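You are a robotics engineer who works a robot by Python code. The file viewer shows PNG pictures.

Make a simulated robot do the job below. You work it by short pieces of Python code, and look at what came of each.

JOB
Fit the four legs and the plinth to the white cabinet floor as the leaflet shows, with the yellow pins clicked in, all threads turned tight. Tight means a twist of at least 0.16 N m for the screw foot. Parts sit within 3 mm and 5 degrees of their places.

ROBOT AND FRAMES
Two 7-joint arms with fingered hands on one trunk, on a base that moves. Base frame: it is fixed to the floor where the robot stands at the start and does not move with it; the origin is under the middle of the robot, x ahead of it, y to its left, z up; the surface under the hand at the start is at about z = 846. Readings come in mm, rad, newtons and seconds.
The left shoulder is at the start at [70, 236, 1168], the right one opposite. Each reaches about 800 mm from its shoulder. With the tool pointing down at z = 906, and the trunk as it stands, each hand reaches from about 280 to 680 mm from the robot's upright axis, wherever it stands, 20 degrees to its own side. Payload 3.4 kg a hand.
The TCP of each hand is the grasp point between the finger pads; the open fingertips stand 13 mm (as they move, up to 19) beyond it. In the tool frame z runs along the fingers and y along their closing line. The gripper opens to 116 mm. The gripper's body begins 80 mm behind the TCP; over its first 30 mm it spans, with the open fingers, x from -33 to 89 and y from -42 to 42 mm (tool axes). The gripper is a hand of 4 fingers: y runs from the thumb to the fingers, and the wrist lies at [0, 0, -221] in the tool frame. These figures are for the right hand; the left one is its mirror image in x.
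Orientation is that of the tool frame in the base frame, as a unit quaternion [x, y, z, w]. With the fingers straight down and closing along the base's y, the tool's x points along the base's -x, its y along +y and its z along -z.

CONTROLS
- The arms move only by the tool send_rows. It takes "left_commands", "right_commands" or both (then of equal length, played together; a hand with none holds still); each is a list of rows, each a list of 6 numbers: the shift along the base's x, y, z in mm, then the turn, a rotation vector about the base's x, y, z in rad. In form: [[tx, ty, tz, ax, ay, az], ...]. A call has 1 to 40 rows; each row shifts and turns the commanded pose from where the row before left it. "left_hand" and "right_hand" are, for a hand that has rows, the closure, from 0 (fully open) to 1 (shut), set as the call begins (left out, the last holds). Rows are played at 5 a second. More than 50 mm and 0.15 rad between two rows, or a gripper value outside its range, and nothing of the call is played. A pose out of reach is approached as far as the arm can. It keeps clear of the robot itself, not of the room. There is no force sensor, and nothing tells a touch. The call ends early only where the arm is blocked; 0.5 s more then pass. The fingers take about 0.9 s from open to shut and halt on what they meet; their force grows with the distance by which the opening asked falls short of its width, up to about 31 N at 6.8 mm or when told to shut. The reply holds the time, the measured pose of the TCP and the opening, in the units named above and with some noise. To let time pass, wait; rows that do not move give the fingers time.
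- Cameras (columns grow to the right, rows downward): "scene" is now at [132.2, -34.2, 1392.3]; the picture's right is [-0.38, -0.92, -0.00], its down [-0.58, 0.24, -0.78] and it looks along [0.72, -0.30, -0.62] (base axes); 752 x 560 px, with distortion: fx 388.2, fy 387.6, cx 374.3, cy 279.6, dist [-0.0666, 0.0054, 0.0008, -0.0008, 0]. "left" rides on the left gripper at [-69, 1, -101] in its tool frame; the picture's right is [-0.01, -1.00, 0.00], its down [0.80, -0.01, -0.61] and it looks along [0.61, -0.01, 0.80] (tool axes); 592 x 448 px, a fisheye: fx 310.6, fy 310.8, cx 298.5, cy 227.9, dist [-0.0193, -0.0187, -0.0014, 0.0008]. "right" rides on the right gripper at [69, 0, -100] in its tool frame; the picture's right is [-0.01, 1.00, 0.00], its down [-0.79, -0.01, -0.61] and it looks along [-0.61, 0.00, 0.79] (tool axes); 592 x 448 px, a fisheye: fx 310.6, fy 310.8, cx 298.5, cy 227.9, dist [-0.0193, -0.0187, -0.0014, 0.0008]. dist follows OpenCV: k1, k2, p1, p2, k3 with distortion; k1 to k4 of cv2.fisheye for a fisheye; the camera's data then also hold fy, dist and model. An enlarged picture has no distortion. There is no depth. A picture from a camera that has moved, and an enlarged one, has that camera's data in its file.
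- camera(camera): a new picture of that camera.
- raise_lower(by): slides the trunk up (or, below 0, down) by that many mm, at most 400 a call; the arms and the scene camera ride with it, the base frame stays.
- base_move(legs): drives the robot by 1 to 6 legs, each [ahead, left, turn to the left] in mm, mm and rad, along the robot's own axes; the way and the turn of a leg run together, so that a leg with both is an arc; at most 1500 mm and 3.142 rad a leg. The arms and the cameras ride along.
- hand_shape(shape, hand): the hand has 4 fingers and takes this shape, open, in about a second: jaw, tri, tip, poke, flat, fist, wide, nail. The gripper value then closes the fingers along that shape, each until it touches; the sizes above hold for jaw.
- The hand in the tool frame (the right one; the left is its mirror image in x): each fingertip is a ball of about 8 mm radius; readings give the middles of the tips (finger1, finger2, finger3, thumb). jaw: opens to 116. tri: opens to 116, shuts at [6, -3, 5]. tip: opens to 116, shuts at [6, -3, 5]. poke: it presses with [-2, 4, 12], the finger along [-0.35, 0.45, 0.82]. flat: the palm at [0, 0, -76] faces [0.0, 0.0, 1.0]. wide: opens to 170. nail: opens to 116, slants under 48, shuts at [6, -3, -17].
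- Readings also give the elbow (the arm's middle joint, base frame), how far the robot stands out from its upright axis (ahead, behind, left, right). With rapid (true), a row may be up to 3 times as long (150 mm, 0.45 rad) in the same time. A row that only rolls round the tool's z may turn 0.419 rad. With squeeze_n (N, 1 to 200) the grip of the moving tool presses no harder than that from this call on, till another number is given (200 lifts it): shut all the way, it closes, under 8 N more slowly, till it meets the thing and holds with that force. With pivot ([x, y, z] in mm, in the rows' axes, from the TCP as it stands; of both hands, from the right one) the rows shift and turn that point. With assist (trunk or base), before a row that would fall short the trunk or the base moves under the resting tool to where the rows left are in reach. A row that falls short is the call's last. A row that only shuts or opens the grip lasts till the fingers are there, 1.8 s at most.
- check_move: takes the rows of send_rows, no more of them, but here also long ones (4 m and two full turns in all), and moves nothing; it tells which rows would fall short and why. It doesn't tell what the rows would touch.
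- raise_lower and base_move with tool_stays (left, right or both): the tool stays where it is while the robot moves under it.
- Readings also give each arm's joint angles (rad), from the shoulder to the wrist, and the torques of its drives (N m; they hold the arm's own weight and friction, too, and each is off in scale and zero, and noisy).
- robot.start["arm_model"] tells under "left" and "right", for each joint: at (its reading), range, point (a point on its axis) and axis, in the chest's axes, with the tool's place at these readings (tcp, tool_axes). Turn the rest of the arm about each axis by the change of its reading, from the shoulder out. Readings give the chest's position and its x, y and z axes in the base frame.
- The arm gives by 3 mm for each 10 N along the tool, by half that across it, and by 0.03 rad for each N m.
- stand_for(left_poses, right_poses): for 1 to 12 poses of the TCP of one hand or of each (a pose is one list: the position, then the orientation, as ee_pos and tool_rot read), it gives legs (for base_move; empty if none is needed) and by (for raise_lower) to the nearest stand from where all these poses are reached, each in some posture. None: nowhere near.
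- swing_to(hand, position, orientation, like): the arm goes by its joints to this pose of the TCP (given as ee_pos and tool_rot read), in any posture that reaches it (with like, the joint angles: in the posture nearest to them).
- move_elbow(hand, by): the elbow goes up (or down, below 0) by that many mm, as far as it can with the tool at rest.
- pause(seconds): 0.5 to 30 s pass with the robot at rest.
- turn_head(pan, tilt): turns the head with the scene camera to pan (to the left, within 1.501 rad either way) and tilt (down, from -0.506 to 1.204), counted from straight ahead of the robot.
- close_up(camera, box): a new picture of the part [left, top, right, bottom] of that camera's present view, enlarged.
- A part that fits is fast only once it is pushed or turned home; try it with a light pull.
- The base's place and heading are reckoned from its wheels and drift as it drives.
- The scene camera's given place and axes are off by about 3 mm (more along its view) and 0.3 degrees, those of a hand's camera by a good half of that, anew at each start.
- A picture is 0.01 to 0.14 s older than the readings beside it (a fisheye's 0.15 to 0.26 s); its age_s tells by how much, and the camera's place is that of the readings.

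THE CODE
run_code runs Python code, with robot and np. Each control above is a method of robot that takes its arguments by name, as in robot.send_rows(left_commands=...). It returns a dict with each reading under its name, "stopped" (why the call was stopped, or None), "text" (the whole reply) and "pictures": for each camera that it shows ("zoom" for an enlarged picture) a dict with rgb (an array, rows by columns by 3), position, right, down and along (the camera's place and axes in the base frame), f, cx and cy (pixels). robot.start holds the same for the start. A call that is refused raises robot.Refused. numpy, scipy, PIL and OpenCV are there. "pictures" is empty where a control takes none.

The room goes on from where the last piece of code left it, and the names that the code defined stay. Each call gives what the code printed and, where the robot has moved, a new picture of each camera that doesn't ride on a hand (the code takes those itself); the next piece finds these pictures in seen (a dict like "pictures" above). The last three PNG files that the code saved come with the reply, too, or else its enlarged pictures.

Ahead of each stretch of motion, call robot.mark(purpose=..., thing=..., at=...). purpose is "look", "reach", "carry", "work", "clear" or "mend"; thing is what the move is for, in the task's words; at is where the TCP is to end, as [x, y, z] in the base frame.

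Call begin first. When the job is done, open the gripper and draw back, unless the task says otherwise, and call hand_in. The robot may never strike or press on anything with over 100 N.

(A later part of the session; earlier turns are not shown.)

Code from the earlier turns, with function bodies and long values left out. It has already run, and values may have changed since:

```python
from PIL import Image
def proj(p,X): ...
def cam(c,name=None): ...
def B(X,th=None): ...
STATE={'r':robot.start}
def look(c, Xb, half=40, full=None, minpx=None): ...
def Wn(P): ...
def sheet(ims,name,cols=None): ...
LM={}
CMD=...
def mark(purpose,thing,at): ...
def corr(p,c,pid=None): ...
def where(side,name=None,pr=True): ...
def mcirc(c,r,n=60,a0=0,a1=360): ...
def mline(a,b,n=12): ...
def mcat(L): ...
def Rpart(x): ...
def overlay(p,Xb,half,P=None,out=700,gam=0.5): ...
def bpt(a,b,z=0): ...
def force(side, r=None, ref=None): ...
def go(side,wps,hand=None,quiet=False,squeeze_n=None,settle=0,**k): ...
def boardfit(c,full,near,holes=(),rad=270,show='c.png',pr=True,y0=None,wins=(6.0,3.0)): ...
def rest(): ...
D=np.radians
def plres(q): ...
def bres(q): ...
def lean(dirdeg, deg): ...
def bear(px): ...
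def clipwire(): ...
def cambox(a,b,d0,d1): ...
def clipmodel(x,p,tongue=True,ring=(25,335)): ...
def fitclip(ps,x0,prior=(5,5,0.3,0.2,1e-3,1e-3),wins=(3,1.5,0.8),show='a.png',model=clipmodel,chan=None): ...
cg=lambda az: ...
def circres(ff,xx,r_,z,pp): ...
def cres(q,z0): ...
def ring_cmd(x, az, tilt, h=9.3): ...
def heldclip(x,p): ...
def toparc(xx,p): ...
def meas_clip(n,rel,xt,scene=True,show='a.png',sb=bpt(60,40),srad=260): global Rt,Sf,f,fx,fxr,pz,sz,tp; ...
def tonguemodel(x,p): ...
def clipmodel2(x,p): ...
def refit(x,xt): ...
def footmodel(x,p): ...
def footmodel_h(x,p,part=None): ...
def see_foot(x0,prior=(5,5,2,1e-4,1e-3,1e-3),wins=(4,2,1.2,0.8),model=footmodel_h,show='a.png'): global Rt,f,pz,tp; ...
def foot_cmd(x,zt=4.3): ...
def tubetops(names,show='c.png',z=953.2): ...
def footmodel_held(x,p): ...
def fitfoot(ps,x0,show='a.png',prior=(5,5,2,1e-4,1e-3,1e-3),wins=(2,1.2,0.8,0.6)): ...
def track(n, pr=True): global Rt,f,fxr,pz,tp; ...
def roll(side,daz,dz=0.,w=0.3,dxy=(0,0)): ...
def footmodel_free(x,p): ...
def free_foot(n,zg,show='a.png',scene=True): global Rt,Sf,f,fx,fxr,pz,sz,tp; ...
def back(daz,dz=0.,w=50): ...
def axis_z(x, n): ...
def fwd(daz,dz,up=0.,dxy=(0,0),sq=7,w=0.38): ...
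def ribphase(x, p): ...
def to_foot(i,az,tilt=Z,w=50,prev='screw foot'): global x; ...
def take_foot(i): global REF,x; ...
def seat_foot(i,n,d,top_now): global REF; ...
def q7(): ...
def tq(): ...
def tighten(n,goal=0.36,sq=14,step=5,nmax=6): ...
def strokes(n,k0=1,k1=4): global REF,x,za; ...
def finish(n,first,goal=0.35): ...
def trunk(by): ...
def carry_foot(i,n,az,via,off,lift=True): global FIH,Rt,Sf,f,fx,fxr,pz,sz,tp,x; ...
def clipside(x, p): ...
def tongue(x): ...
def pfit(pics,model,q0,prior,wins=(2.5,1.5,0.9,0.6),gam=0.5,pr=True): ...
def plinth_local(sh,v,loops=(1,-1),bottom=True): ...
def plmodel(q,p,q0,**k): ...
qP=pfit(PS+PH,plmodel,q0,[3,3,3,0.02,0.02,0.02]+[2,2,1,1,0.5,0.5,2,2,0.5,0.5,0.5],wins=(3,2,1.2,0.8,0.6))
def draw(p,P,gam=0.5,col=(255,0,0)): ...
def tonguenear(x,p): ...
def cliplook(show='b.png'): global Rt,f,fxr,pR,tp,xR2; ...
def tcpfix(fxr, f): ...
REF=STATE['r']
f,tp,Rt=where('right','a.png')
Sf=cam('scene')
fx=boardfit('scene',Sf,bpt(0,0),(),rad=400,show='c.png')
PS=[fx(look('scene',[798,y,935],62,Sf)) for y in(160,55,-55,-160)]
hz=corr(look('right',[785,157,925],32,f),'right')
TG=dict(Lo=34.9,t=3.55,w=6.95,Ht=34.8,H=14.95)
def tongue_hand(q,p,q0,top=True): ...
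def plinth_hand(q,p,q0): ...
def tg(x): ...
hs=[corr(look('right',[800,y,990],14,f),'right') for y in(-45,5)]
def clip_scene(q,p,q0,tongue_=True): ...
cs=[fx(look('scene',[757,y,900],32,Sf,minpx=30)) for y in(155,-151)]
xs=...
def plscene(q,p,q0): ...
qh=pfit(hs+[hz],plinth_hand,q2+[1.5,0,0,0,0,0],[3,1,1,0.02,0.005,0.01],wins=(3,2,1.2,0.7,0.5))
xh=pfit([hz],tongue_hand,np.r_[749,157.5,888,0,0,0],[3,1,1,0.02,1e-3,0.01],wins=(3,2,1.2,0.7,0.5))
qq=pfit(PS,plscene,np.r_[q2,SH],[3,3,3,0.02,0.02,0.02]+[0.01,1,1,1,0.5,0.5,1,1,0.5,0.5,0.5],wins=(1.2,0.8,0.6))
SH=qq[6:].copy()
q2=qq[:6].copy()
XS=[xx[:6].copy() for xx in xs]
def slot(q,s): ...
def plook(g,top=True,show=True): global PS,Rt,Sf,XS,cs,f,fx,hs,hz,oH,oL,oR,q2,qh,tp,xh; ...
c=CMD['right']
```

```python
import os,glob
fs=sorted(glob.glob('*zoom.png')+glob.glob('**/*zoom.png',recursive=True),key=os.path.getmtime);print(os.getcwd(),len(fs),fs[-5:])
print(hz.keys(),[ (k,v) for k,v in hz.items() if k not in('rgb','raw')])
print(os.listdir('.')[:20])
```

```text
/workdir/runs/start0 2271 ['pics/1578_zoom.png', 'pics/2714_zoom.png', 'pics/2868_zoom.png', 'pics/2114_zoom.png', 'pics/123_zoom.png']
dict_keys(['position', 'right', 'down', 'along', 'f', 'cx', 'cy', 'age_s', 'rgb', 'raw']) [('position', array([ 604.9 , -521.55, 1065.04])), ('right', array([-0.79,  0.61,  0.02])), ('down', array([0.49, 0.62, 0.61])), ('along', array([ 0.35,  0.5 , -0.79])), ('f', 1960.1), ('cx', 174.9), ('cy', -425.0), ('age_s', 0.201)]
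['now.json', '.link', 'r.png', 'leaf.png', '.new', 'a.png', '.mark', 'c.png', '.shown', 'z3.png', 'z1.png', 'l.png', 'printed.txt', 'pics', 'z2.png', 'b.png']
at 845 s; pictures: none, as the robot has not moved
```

```python
fs=sorted(glob.glob('pics/*_zoom.png'),key=lambda s:int(os.path.basename(s).split('_')[0]))
for s in fs[-75:]:
    im=Image.open(s)
    if im.size[0]==592: print(s,im.size,str(im.info)[:420])
```

```text
pics/3491_zoom.png (592, 592) {}
pics/3492_zoom.png (592, 592) {}
pics/3493_zoom.png (592, 592) {}
pics/3494_zoom.png (592, 592) {}
pics/3495_zoom.png (592, 592) {}
pics/3496_zoom.png (592, 592) {}
pics/3497_zoom.png (592, 592) {}
pics/3498_zoom.png (592, 592) {}
pics/3499_zoom.png (592, 592) {}
pics/3506_zoom.png (592, 592) {}
pics/3507_zoom.png (592, 592) {}
pics/3508_zoom.png (592, 592) {}
pics/3509_zoom.png (592, 592) {}
pics/3510_zoom.png (592, 592) {}
pics/3511_zoom.png (592, 592) {}
pics/3512_zoom.png (592, 592) {}
pics/3513_zoom.png (592, 592) {}
pics/3514_zoom.png (592, 592) {}
pics/3528_zoom.png (592, 592) {}
pics/3529_zoom.png (592, 592) {}
pics/3530_zoom.png (592, 592) {}
pics/3531_zoom.png (592, 592) {}
pics/3543_zoom.png (592, 592) {}
pics/3544_zoom.png (592, 592) {}
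pics/3545_zoom.png (592, 592) {}
pics/3546_zoom.png (592, 592) {}
pics/3563_zoom.png (592, 592) {}
pics/3564_zoom.png (592, 592) {}
pics/3565_zoom.png (592, 592) {}
pics/3588_zoom.png (592, 592) {}
pics/3589_zoom.png (592, 592) {}
pics/3590_zoom.png (592, 592) {}
at 845 s; pictures: none, as the robot has not moved
```

```python
old=dict(hz); old['rgb']=np.array(Image.open('pics/3563_zoom.png').convert('RGB'))
def loopcorners(q): 
    L,H,T,S,lw,d,zt,zb,s0,s1,sw=SH;return np.array([[-d,S-lw,zb],[-d,S-lw,zt],[-d,S+lw,zt]])@Rpart(q).T+q[:3]
print(proj(hz,Wn(loopcorners(qh))))
sheet([Image.fromarray((255*(p['rgb']/255.)**0.5).astype(np.uint8)).resize((888,888),Image.BICUBIC) for p in(old,hz)],'a.png')
```

```text
[[362.57 256.32]
 [374.62 367.41]
 [364.72 481.31]]
at 845 s; pictures: a.png
```

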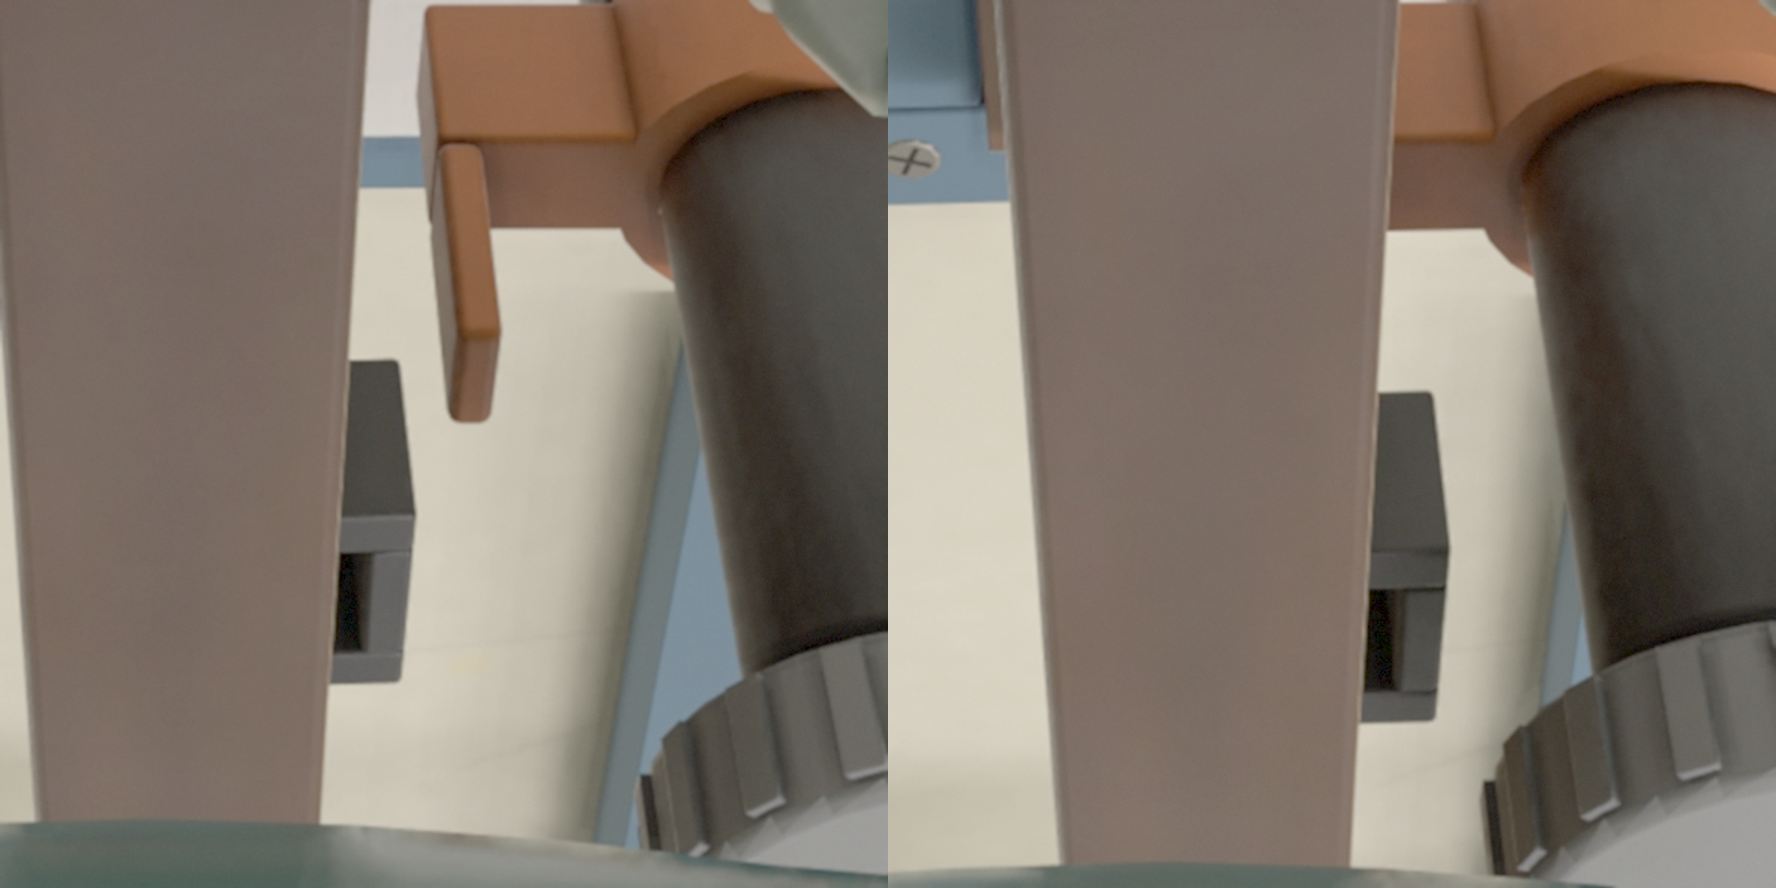

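```python
k=321/327.;old['f']=hz['f']*k
new_mid=np.mean([(544,392),(561,550),(547,719)],0)/1.5;old_mid=np.mean([(398,360),(415,516),(401,681)],0)/1.5
old['cx'],old['cy']=old_mid+k*(np.array([hz['cx'],hz['cy']])-new_mid)
qo=pfit(hs+[old],plinth_hand,qh,[3,1,1,0.02,0.005,0.01],wins=(1.2,0.7,0.5));print(qo-qh)
g=slot(qh,1)-[13.57,-1.2,6.2];x0=np.r_[0,0,0,D(-0.6),D(0.4),D(1.4)];x0[:3]=g-tg(x0)
xo=pfit([old],tongue_hand,x0,[2,0.5,0.5,0.02,1e-3,0.01],wins=(2,1.2,0.7,0.5));print(xo[:3],np.degrees(xo[3:]),'offset old',Rpart(xo).T@(slot(qh,1)-tg(xo)))
NK=np.array([17.9,18.3,13.9,0.])
def neck_hand(q,p,q0):
    w,H=TG['w'],TG['H'];gx,ro,rt,dv=q[6:10] if len(q)>6 else NK
    v=Rpart(q0[:6]).T@(B(p['position'])-q0[:3]);az=np.arctan2(v[1],v[0]);a=az+np.arccos(13.9/np.linalg.norm(v[:2]))
    M=mcat([mline((gx,-w,4),(gx,-w,H-1),12),mline((19,w-.05,H-.05),(23,w-.05,H-.05),8),mline((19,-w+.1,H-.1),(23,-w+.1,H-.1),8),mcirc((0,0,H),ro,8,26,42),mline((rt*np.cos(a),rt*np.sin(a),24),(rt*np.cos(a),rt*np.sin(a),62),24)])
    R=Rpart(q[:6]);return M[0]@R.T+q[:3],M[1]@R.T
t_=pfit([old],neck_hand,np.r_[xo,NK],[1e-3,1e-3,1e-3,1e-5,1e-5,1e-5,1.5,1,1,0.01],wins=(1.5,1,0.6,0.4));NK=t_[6:];print(NK)
xh=pfit([hz],neck_hand,XS[0]+np.r_[slot(qh,1)-slot(q2,1),0,0,0],[2,0.5,0.5,0.005,1e-3,0.01],wins=(2,1.2,0.7,0.4));print(xh[:3],np.degrees(xh[3:]),'offset now',slot(qh,1)-tg(xh))
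sheet([draw(old,np.r_[neck_hand(xo,old,xo)[0],tongue_hand(xo,old,xo)[0],plinth_hand(qh,old,qh)[0]]).resize((888,888)),draw(hz,np.r_[neck_hand(xh,hz,xh)[0],plinth_hand(qh,hz,qh)[0]]).resize((888,888))],'a.png')
```

```text
med [(0.04, 13), (0.06, 15), (0.04, 92)]
[ 0.4   0.07 -0.08  0.   -0.   -0.  ]
med [(0.02, 72)]
[733.25 157.84 889.7 ] [-0.74  0.4   1.44] offset old [13.5  -0.9   6.53]
med [(0.05, 59)]
[17.4  18.73 14.31  0.  ]
med [(0.03, 60)]
[749.23 156.9  886.24] [-1.16 -0.   -0.25] offset now [-1.31 -0.18  8.65]
at 845 s; pictures: a.png
```

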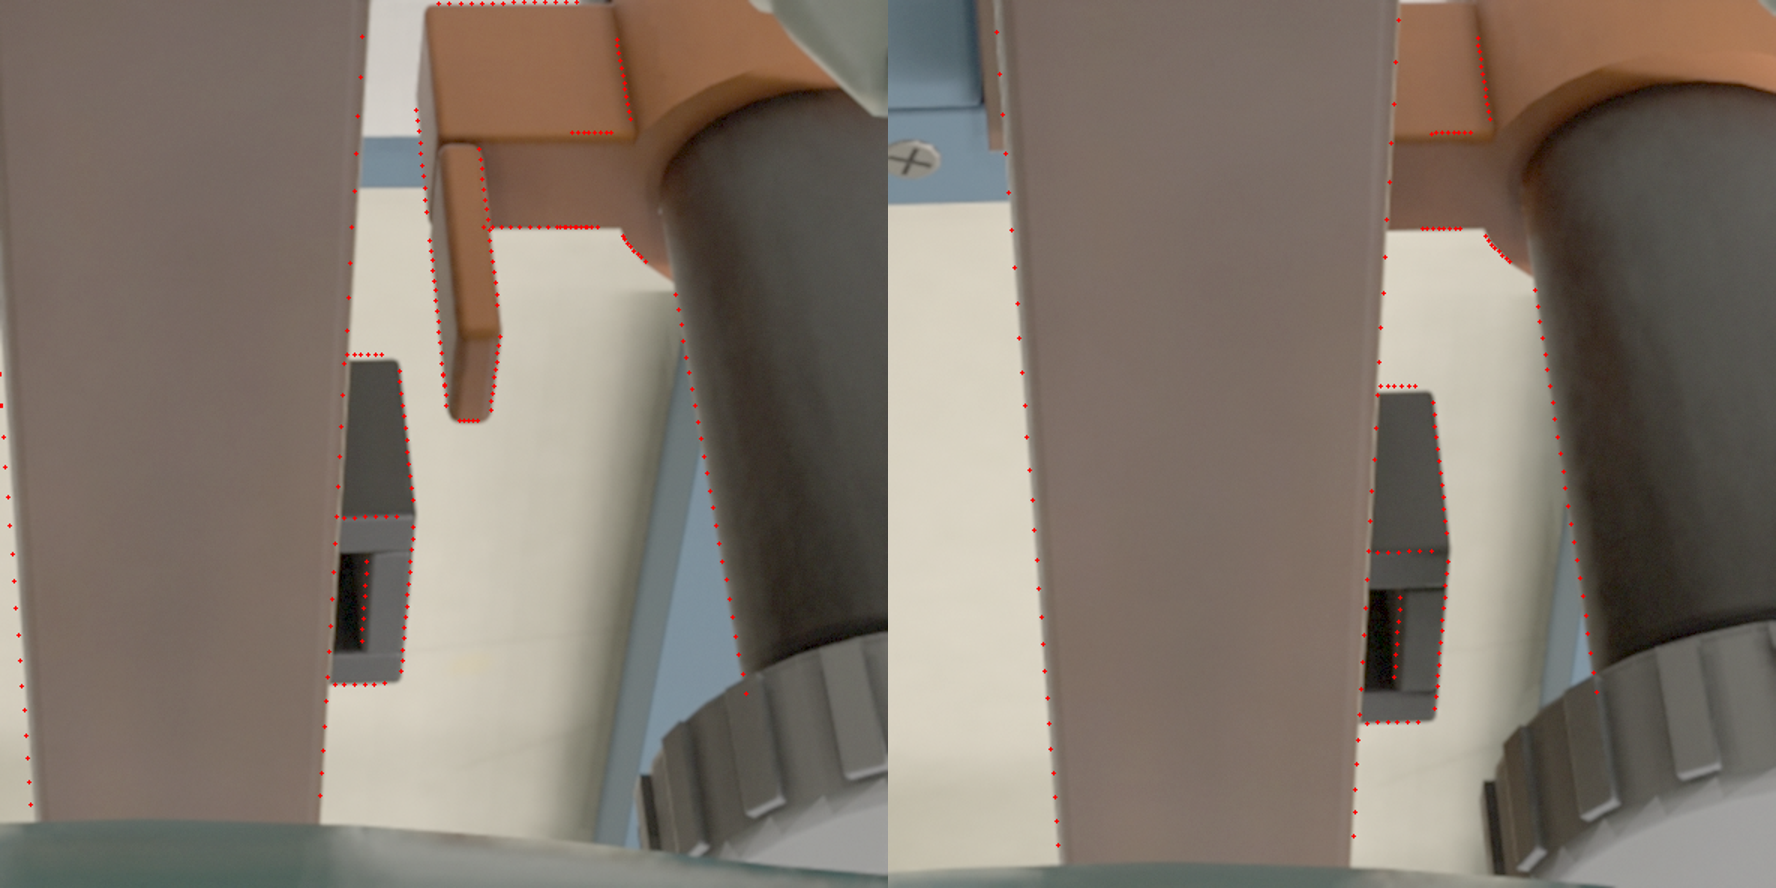

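```python
def plook(g,top=True,show=True):
    global f,tp,Rt,Sf,fx,PS,q2,qh,xh,hz,hs,XS,cs,oL,oR,oH
    f,tp,Rt=where('right',pr=False);Sf=cam('scene');fx=boardfit('scene',Sf,bpt(-60,0),(),rad=400,show=None,pr=False)
    PS=[fx(look('scene',[g[0],y,g[2]+45],62,Sf)) for y in(160,55,-55,-160)]
    q2=pfit(PS,plscene,g,[3,3,3,0.02,0.02,0.02],wins=(3,2,1.2,0.8,0.6),pr=False)
    cs=[fx(look('scene',[757,y,900],32,Sf,minpx=30)) for y in(155,-151)]
    XS=[pfit([p],lambda q,p,q0:clip_scene(np.r_[q,18.43],p,q0,top),x0,[1,1,0.05,0.03,1e-4,1e-4],wins=(1.5,1,0.7,0.5),pr=False) for p,x0 in zip(cs,XS)]
    hz=corr(look('right',[782,157,q2[2]+30],34,f),'right');hs=[corr(look('right',[q2[0]+8,y,q2[2]+99],14,f),'right') for y in(-45,5)]
    qh=pfit(hs+[hz],plinth_hand,q2+[1.2,0,0,0,0,0],[3,1,1,0.02,0.005,0.01],wins=(3,2,1.2,0.7,0.5),pr=False)
    xh=pfit([hz],neck_hand,XS[0]+np.r_[slot(qh,1)-slot(q2,1),0,0,0],[2,0.5,0.5,0.005,1e-3,0.01],wins=(2,1.2,0.7,0.4),pr=False)
    oL,oR,oH=slot(q2,1)-tg(XS[0]),slot(q2,-1)-tg(XS[1]),slot(qh,1)-tg(xh)
    print('plinth',q2[:3],'yaw,roll,lean',np.degrees(q2[3:]),'| L',oL,'L(hand)',oH,'R',oR);print('  tongues',tg(XS[0]),tg(XS[1]),'yaw',np.degrees([XS[0][3],XS[1][3]]),'hand pose',np.degrees(qh[3:]),'F',force('right',None,REF),'tq',STATE['r']['right_joint torques'][4:])
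    if show:
        sheet([overlay(hz,[782,157,q2[2]+30],36,np.r_[plinth_hand(qh,hz,qh)[0],neck_hand(xh,hz,xh)[0]],out=800,gam=0.5),overlay(PS[3],[775,-150,915],45,np.r_[plscene(q2,PS[3],q2)[0],clip_scene(XS[1],PS[3],XS[1])[0]],out=800,gam=0.5)],'a.png')
c=CMD['right']
go('right',[c['p']+[0.8,0.35,-4]],az=c['az']-D(0.28),tilt=c['tilt']+[D(-0.45),0,0],v=1.6,settle=2,quiet=True);rest()
plook(q2+[0.8,0,-4,D(-0.28),D(-0.45),0])
```

```text
plinth [785.41   1.34 887.27] yaw,roll,lean [-0.14 -1.05  0.37] | L [-1.11  0.42  2.6 ] L(hand) [-1.08  0.65  2.86] R [0.08 0.3  8.3 ]
  tongues [781.24 156.96 922.9 ] [ 779.29 -153.46  922.9 ] yaw [-1.35  0.86] hand pose [-0.22 -1.18  0.47] F [0.07 0.35 0.28] tq [-0.08, 0.06, 0.02]
at 847 s; pictures: scene, a.png
```

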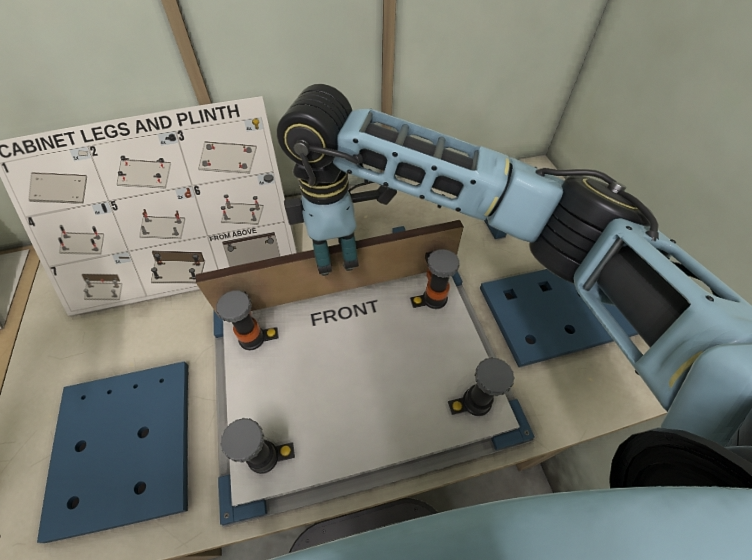

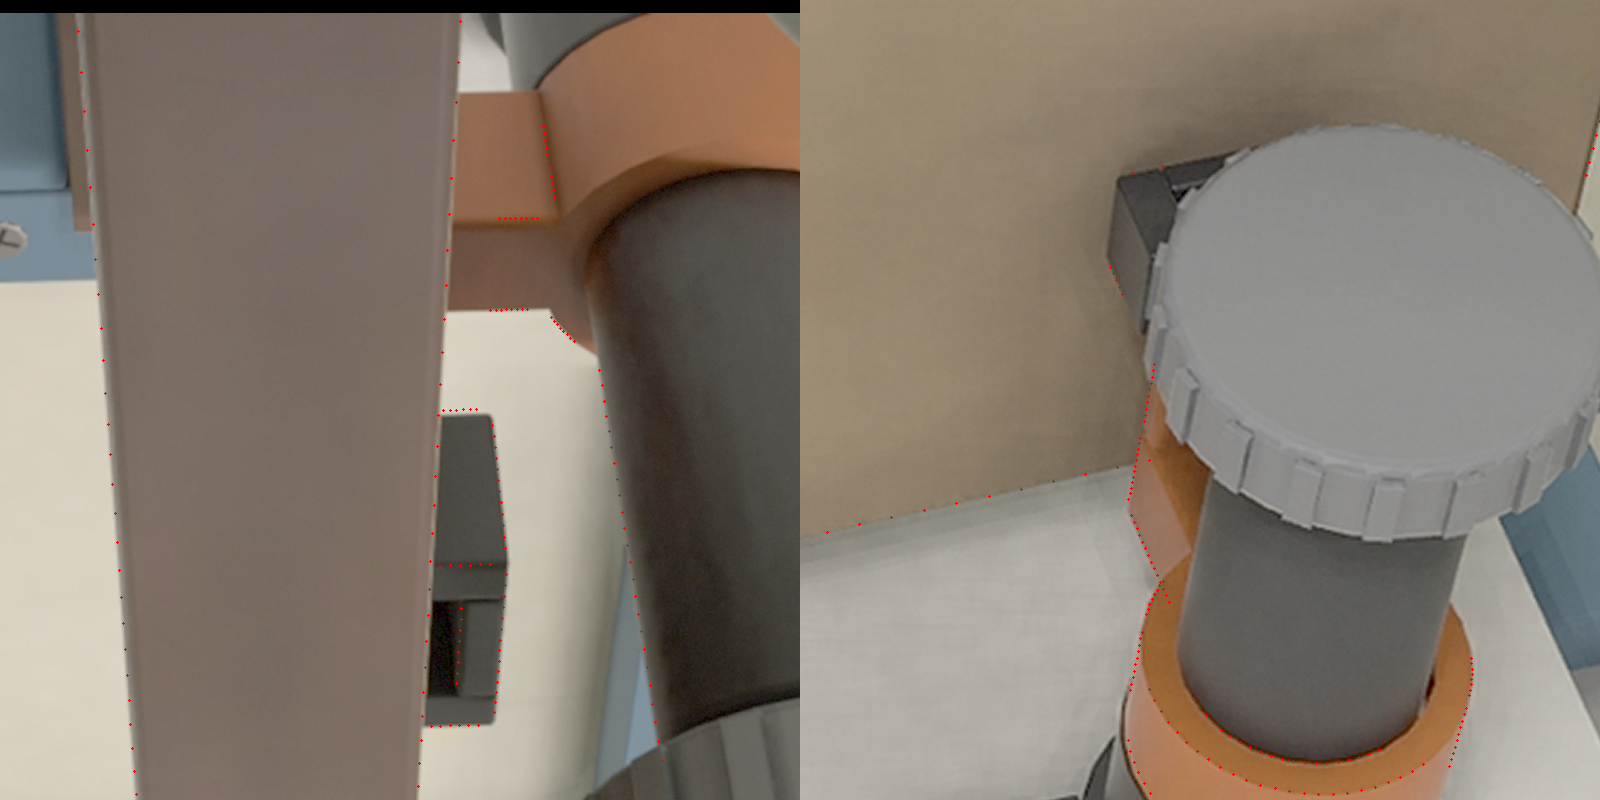

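```python
c=CMD['right']
go('right',[c['p']+[0.55,-0.4,0]],az=c['az']-D(0.25),v=0.4,settle=2,quiet=True,ease=False);rest()
plook(q2+[0.5,-0.3,0,D(-0.2),0,0])
```

```text
plinth [786.81   0.47 887.71] yaw,roll,lean [-0.58 -1.05 -0.06] | L [ 0.73 -0.37  2.99] L(hand) [ 1.4  -0.5   2.67] R [ 0.02 -0.23  8.69]
  tongues [781.69 156.92 922.91] [ 779.23 -153.75  922.9 ] yaw [-1.23  0.83] hand pose [-0.69 -1.27  0.22] F [0.16 0.16 0.01] tq [-0.05, 0.05, 0.04]
at 848 s; pictures: scene, a.png
```

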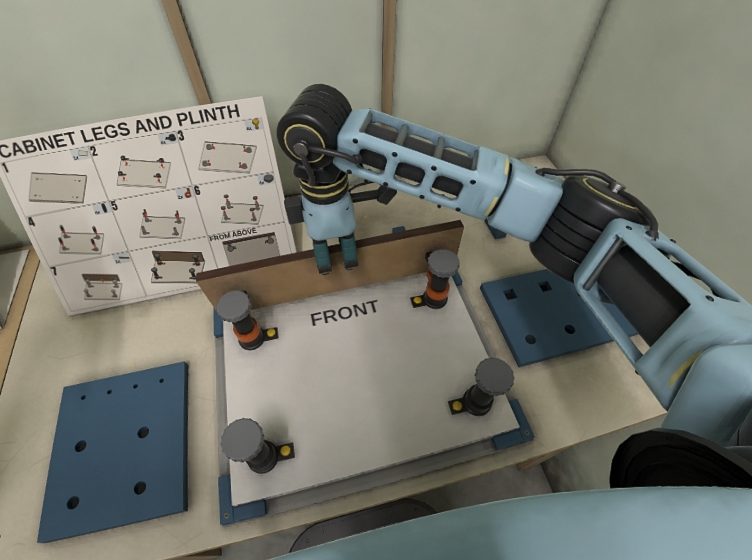

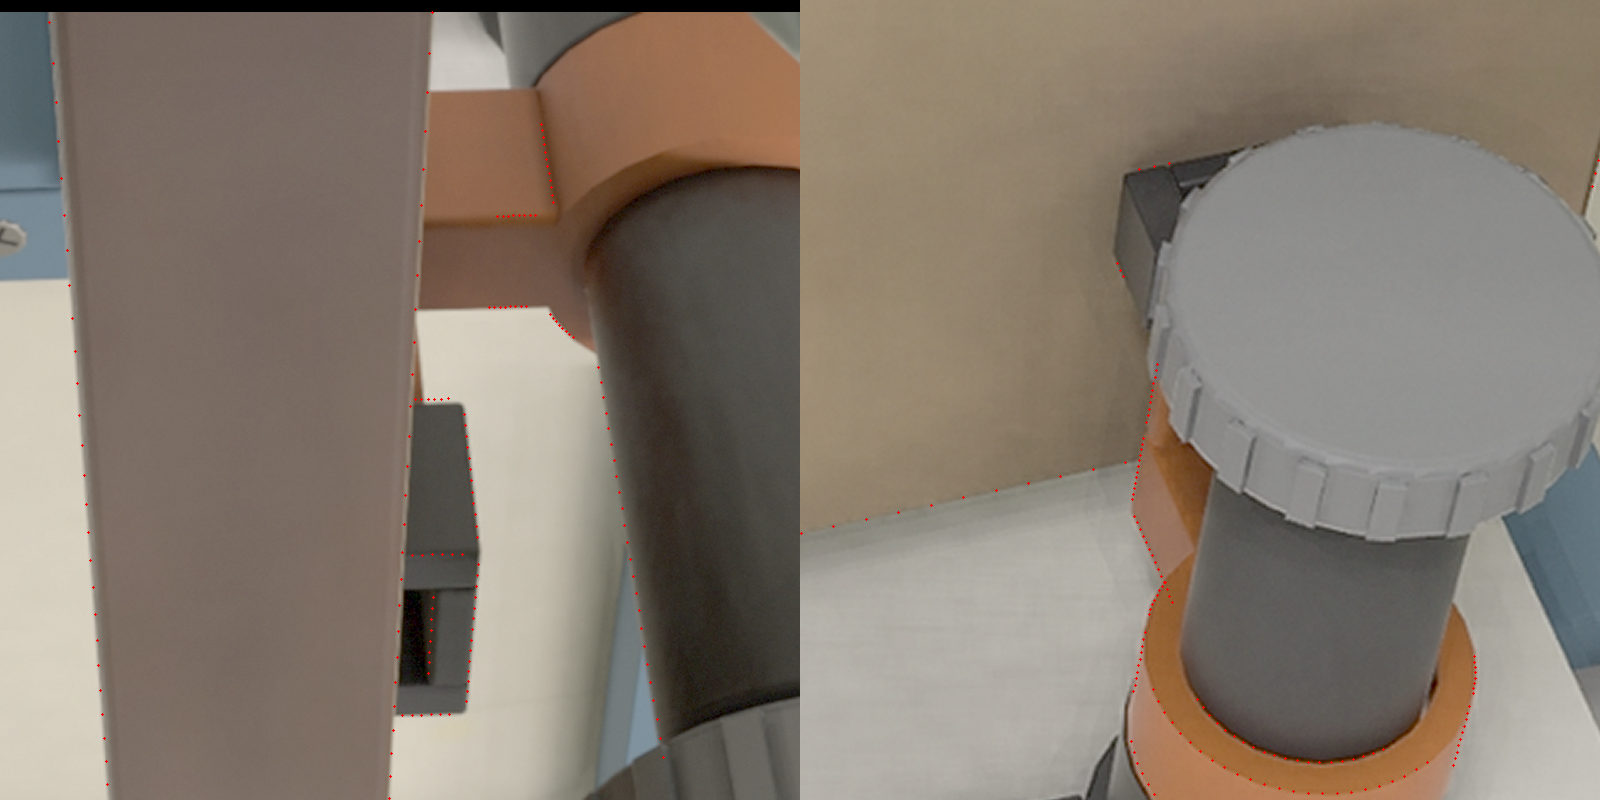

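```python
hz2=corr(look('right',[778,152,922],14,f,minpx=22),'right')
def tg_edge(q,p,q0):
    Li=TG['Lo']-TG['t'];M,T=mline((Li,-TG['w']+.3,27.5),(Li,-TG['w']+.3,33),12);R=Rpart(q);return M@R.T+q[:3],T@R.T
qh2=pfit(hs+[hz,hz2],plinth_hand,qh,[3,1,1,0.02,0.005,0.01],wins=(1.2,0.7,0.5))
xt=pfit([hz2],tg_edge,xh,[2,1e-3,1e-3,1e-5,1e-5,1e-5],wins=(0.7,0.4));print(xt[:3]-xh[:3],slot(qh2,1)-tg(xt))
sheet([overlay(hz2,[778,152,924],16,np.r_[plinth_hand(qh2,hz2,qh2)[0],tg_edge(xt,hz2,xt)[0]],out=900,gam=0.5)],'a.png')
```

```text
med [(0.01, 21), (0.04, 29), (0.04, 107), (0.04, 89)]
med [(0.02, 12)]
[0.18 0.   0.  ] [ 1.25 -0.68  2.72]
at 848 s; pictures: a.png
```

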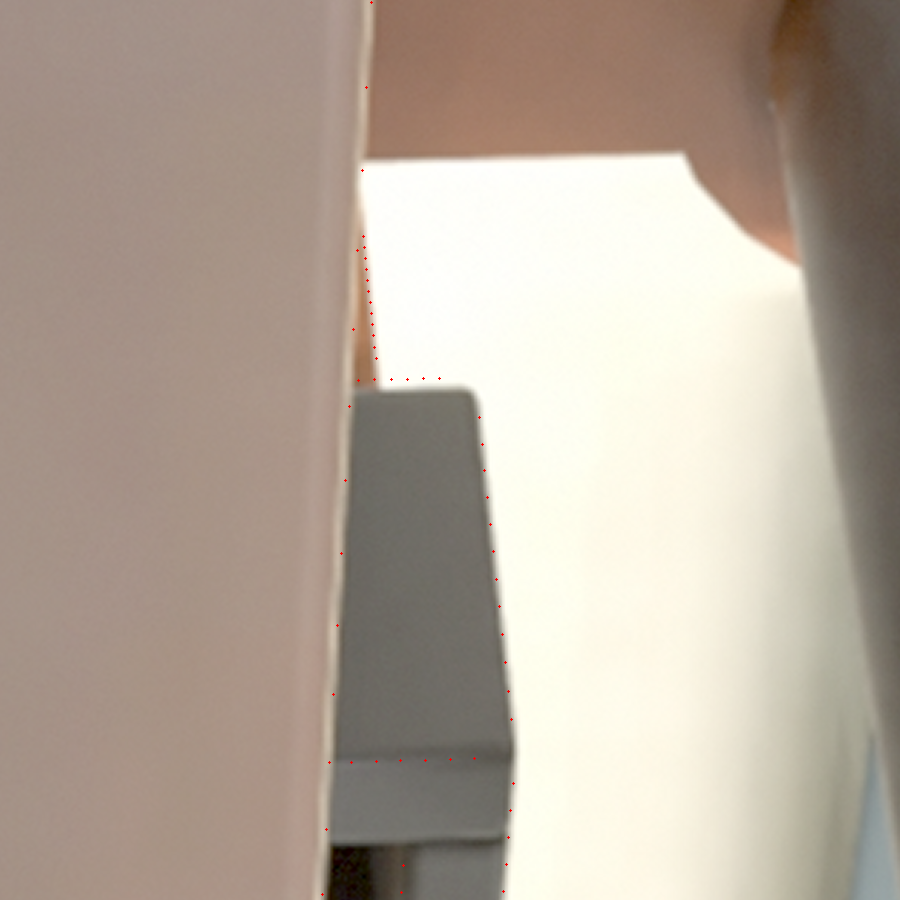

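```python
c=CMD['right']
go('right',[c['p']+[-0.9,0.35,-1.0]],v=0.5,settle=2,quiet=True,ease=False);rest()
plook(q2+[-0.9,0.3,-1,0,0,0])
```

```text
plinth [785.86   0.63 886.  ] yaw,roll,lean [-0.51 -1.18  0.21] | L [ 0.27 -0.1   0.94] L(hand) [0.48 0.15 1.23] R [-0.44 -0.32  7.37]
  tongues [781.17 156.9  922.91] [ 779.15 -153.41  922.9 ] yaw [-1.37  0.85] hand pose [-0.74 -1.48  0.24] F [0.08 0.21 0.09] tq [-0.06, 0.04, 0.01]
at 850 s; pictures: scene, a.png
```

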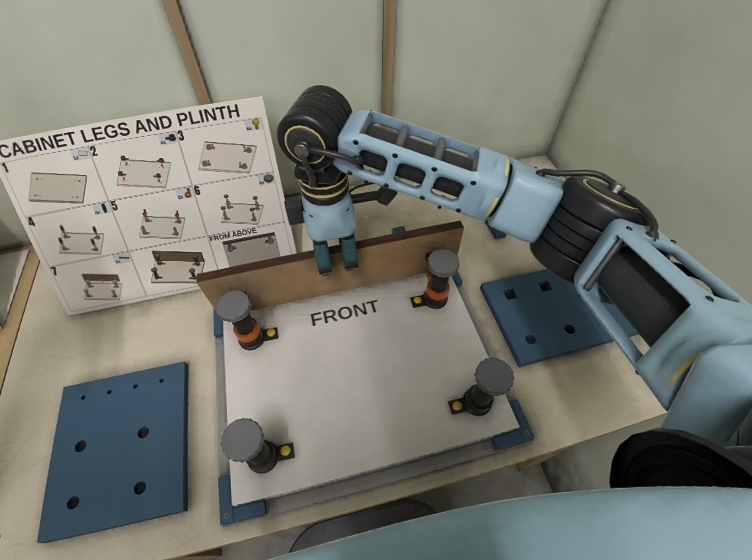

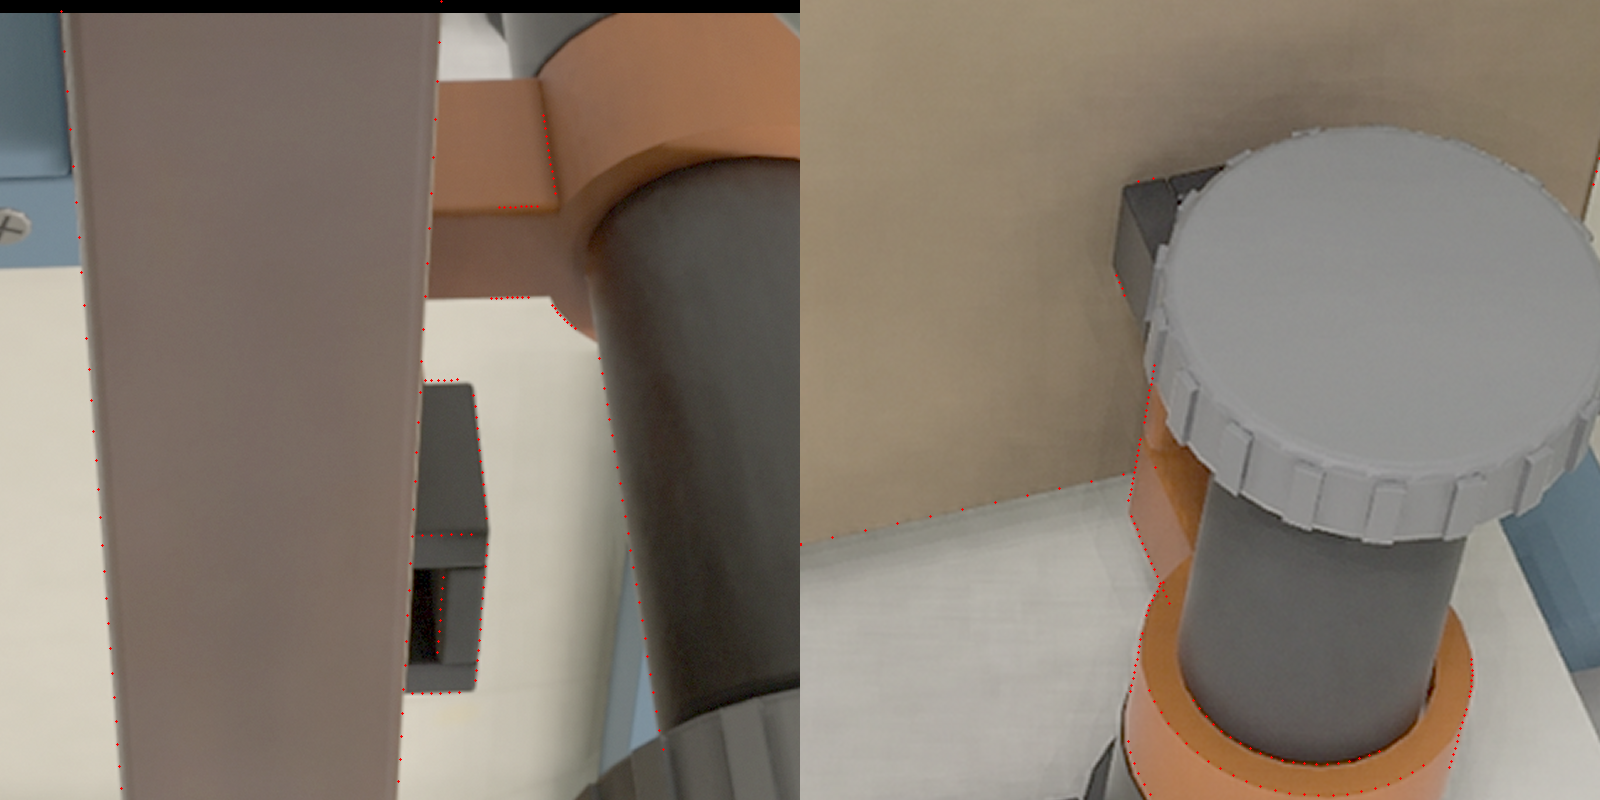

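```python
mark('work','plinth',[795.5,3,943])
c=CMD['right']
go('right',[c['p']+[-0.15,0,-4.6]],v=1.2,settle=1,quiet=True,ease=False);rest()
plook(q2+[0,0,-4.5,0,0,0])
```

```text
plinth [785.61   1.5  882.46] yaw,roll,lean [-0.49 -1.19  0.2 ] | L [ 0.01  0.77 -2.63] L(hand) [-0.26  1.25 -1.99] R [-0.68  0.54  3.86]
  tongues [781.14 156.9  922.91] [ 779.18 -153.4   922.9 ] yaw [-1.38  0.87] hand pose [-0.62 -1.24  0.34] F [0.17 0.21 0.26] tq [-0.03, 0.04, 0.01]
at 852 s; pictures: scene, a.png
```

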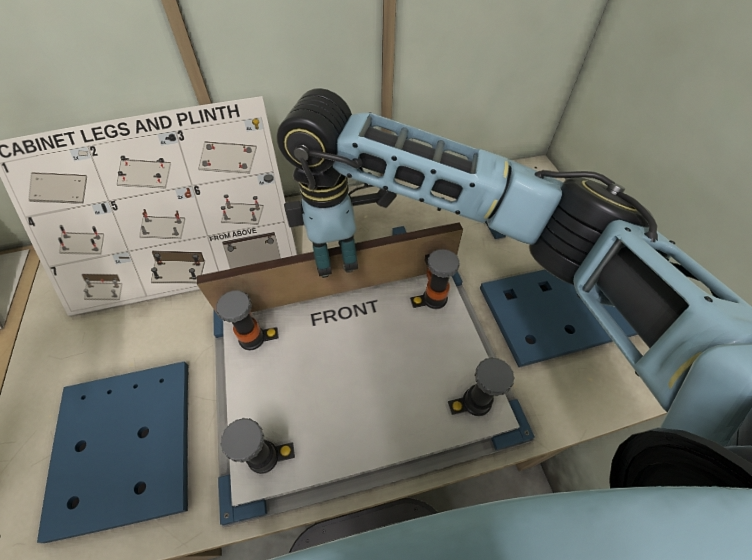

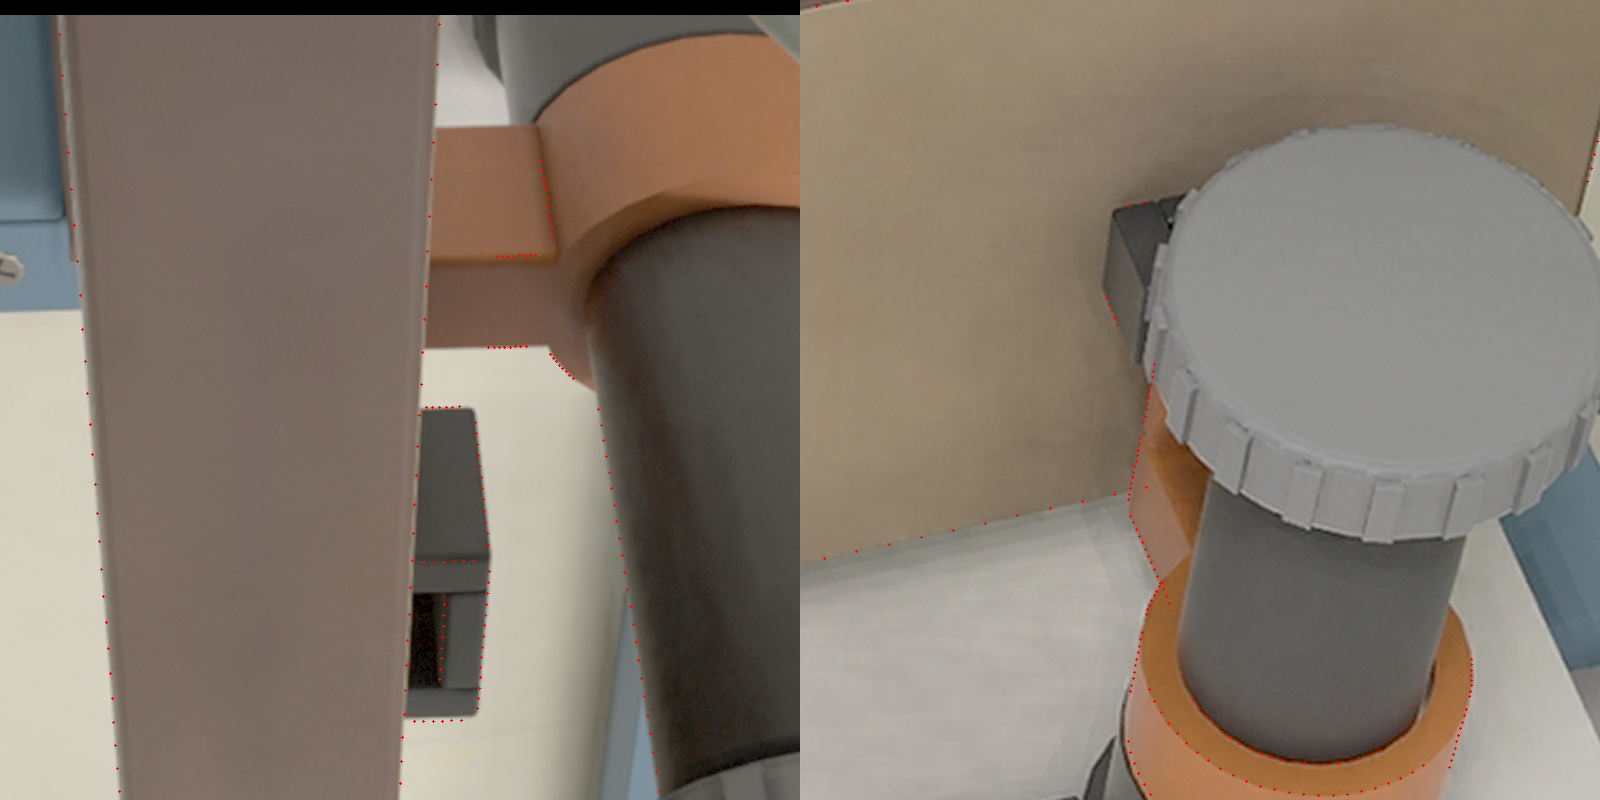

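```python
c=CMD['right']
go('right',[c['p']+[0.5,-0.4,-2.0]],v=0.75,settle=1,quiet=True,ease=False);rest()
plook(q2+[0.5,-0.4,-2,0,0,0])
```

```text
plinth [785.73   1.36 879.55] yaw,roll,lean [-0.54 -1.25  0.18] | L [ 0.24  0.68 -5.71] L(hand) [-0.13  1.23 -4.97] R [-0.68  0.45  1.11]
  tongues [781.15 156.89 922.91] [ 779.15 -153.4   922.9 ] yaw [-1.36  0.88] hand pose [-0.63 -1.45  0.33] F [ 0.14  0.27 -0.01] tq [-0.06, 0.06, 0.02]
at 853 s; pictures: scene, a.png
```

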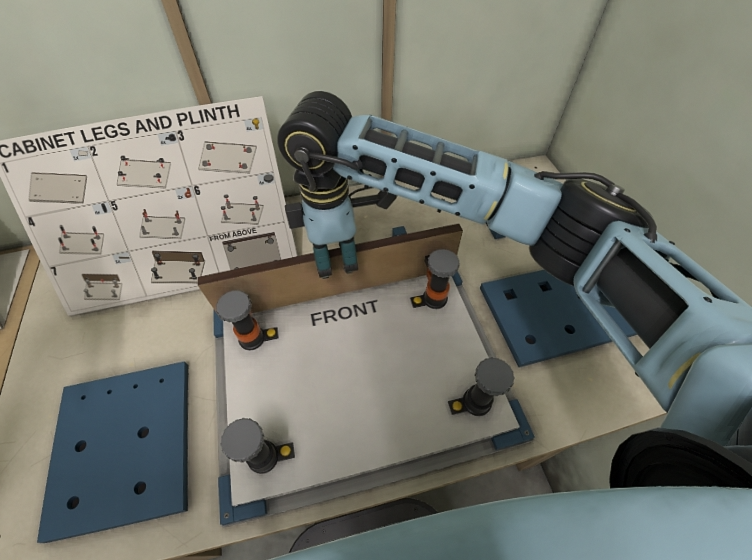

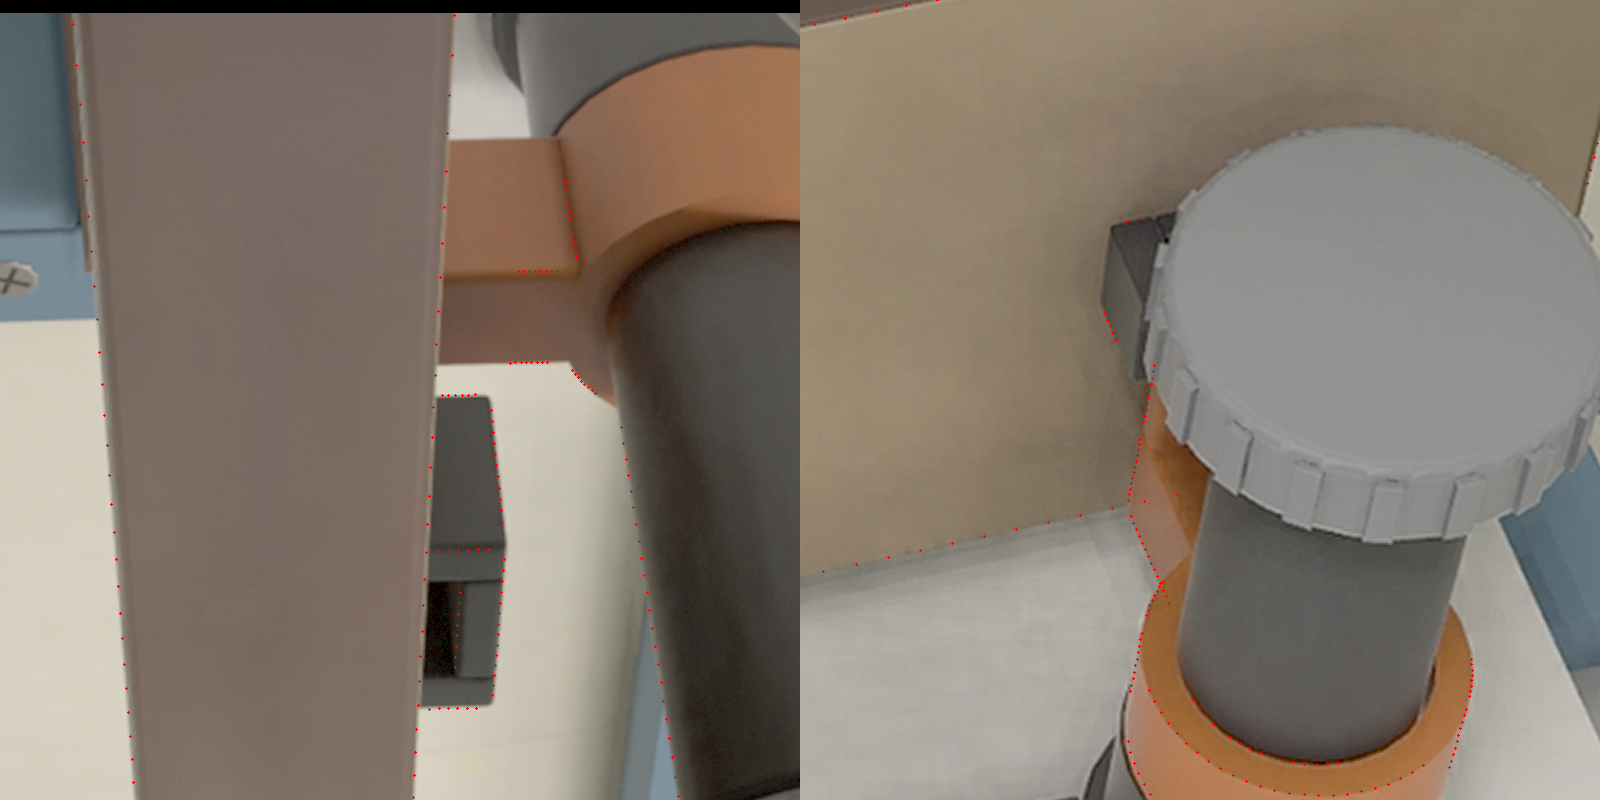

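```python
c=CMD['right']
go('right',[c['p']+[0.6,-0.3,0]],v=0.35,settle=1,quiet=True,ease=False);rest()
plook(q2+[0.5,-0.3,0,0,0,0])
```

```text
plinth [786.55   0.4  879.67] yaw,roll,lean [-0.52 -1.25  0.19] | L [ 0.64 -0.24 -5.57] L(hand) [ 0.72  0.24 -4.97] R [ 0.16 -0.5   1.21]
  tongues [781.53 156.84 922.91] [ 779.19 -153.41  922.9 ] yaw [-1.55  0.9 ] hand pose [-0.48 -1.35  0.36] F [0.18 0.38 0.53] tq [-0.06, 0.08, 0.0]
at 854 s; pictures: scene, a.png
```

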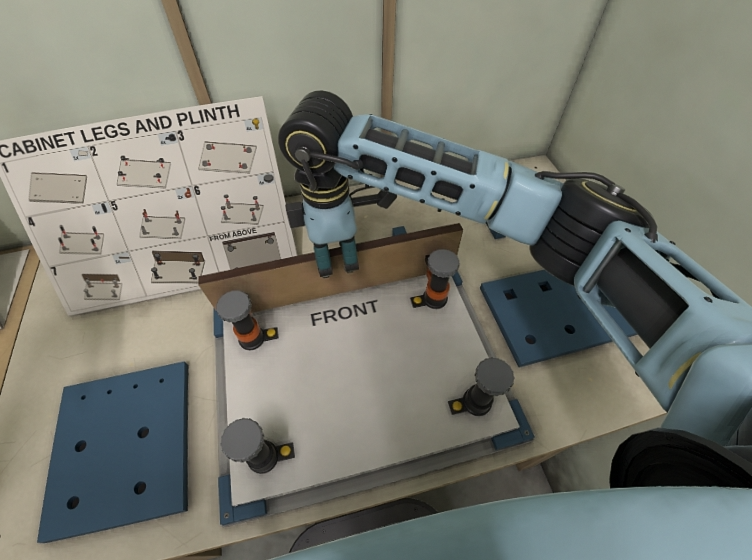

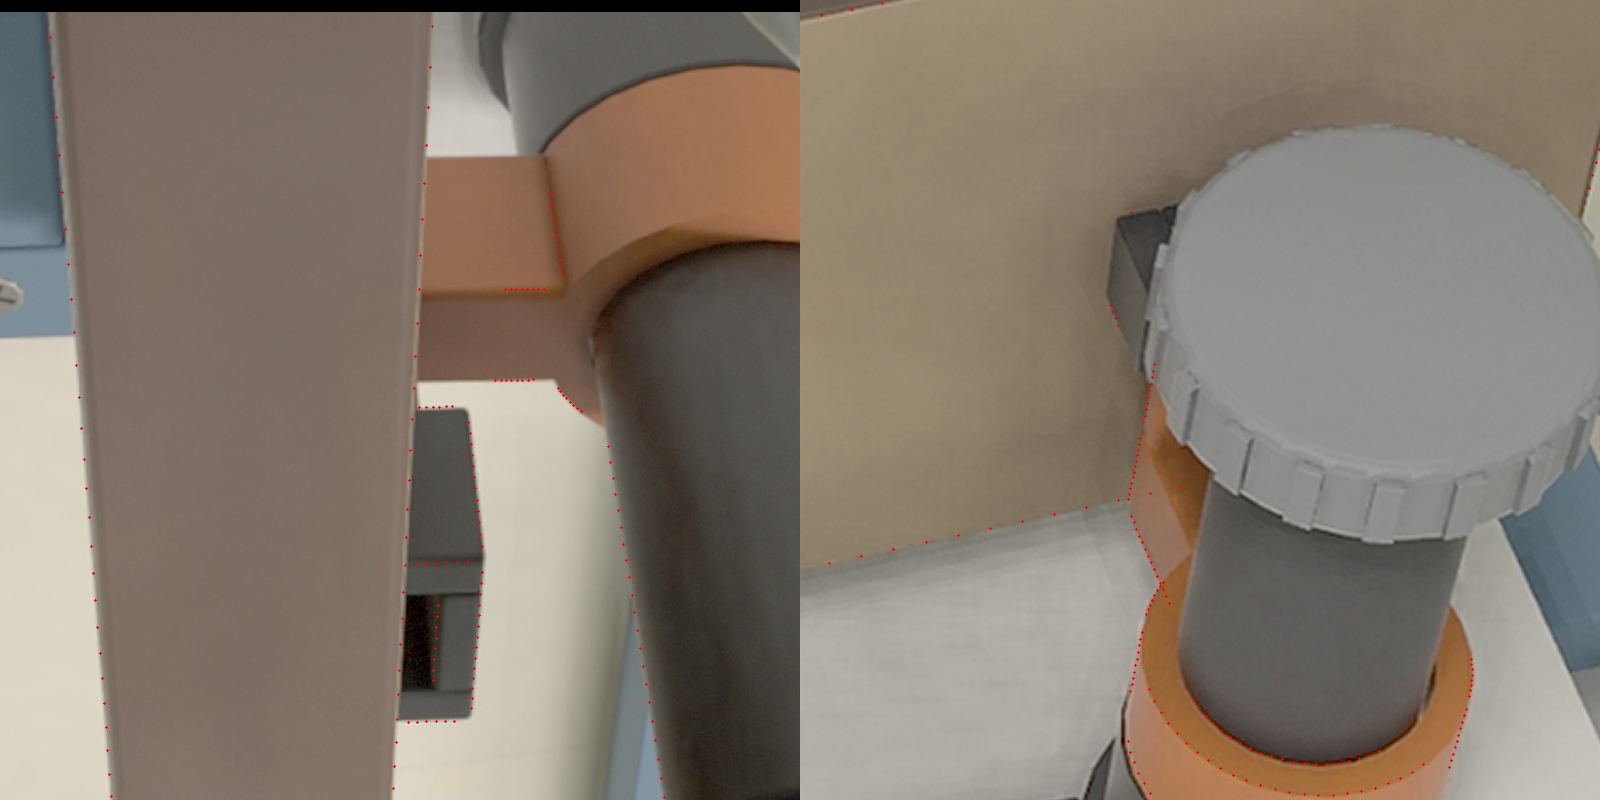

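```python
c=CMD['right']
go('right',[c['p']+[0,0.1,-4.6]],v=1.2,settle=1,quiet=True,ease=False);rest()
plook(q2+[0,0.2,-4.4,0,0,0])
```

```text
plinth [786.47   0.27 875.  ] yaw,roll,lean [-0.27 -1.05  0.47] | L [ 0.38 -0.6  -9.68] L(hand) [-0.   -0.09 -8.99] R [ 0.72 -0.76 -3.95]
  tongues [781.21 156.92 922.91] [ 779.45 -153.47  922.9 ] yaw [-1.31  0.93] hand pose [-0.33 -1.1   0.63] F [0.21 0.22 0.04] tq [-0.04, 0.05, 0.02]
at 856 s; pictures: scene, a.png
```

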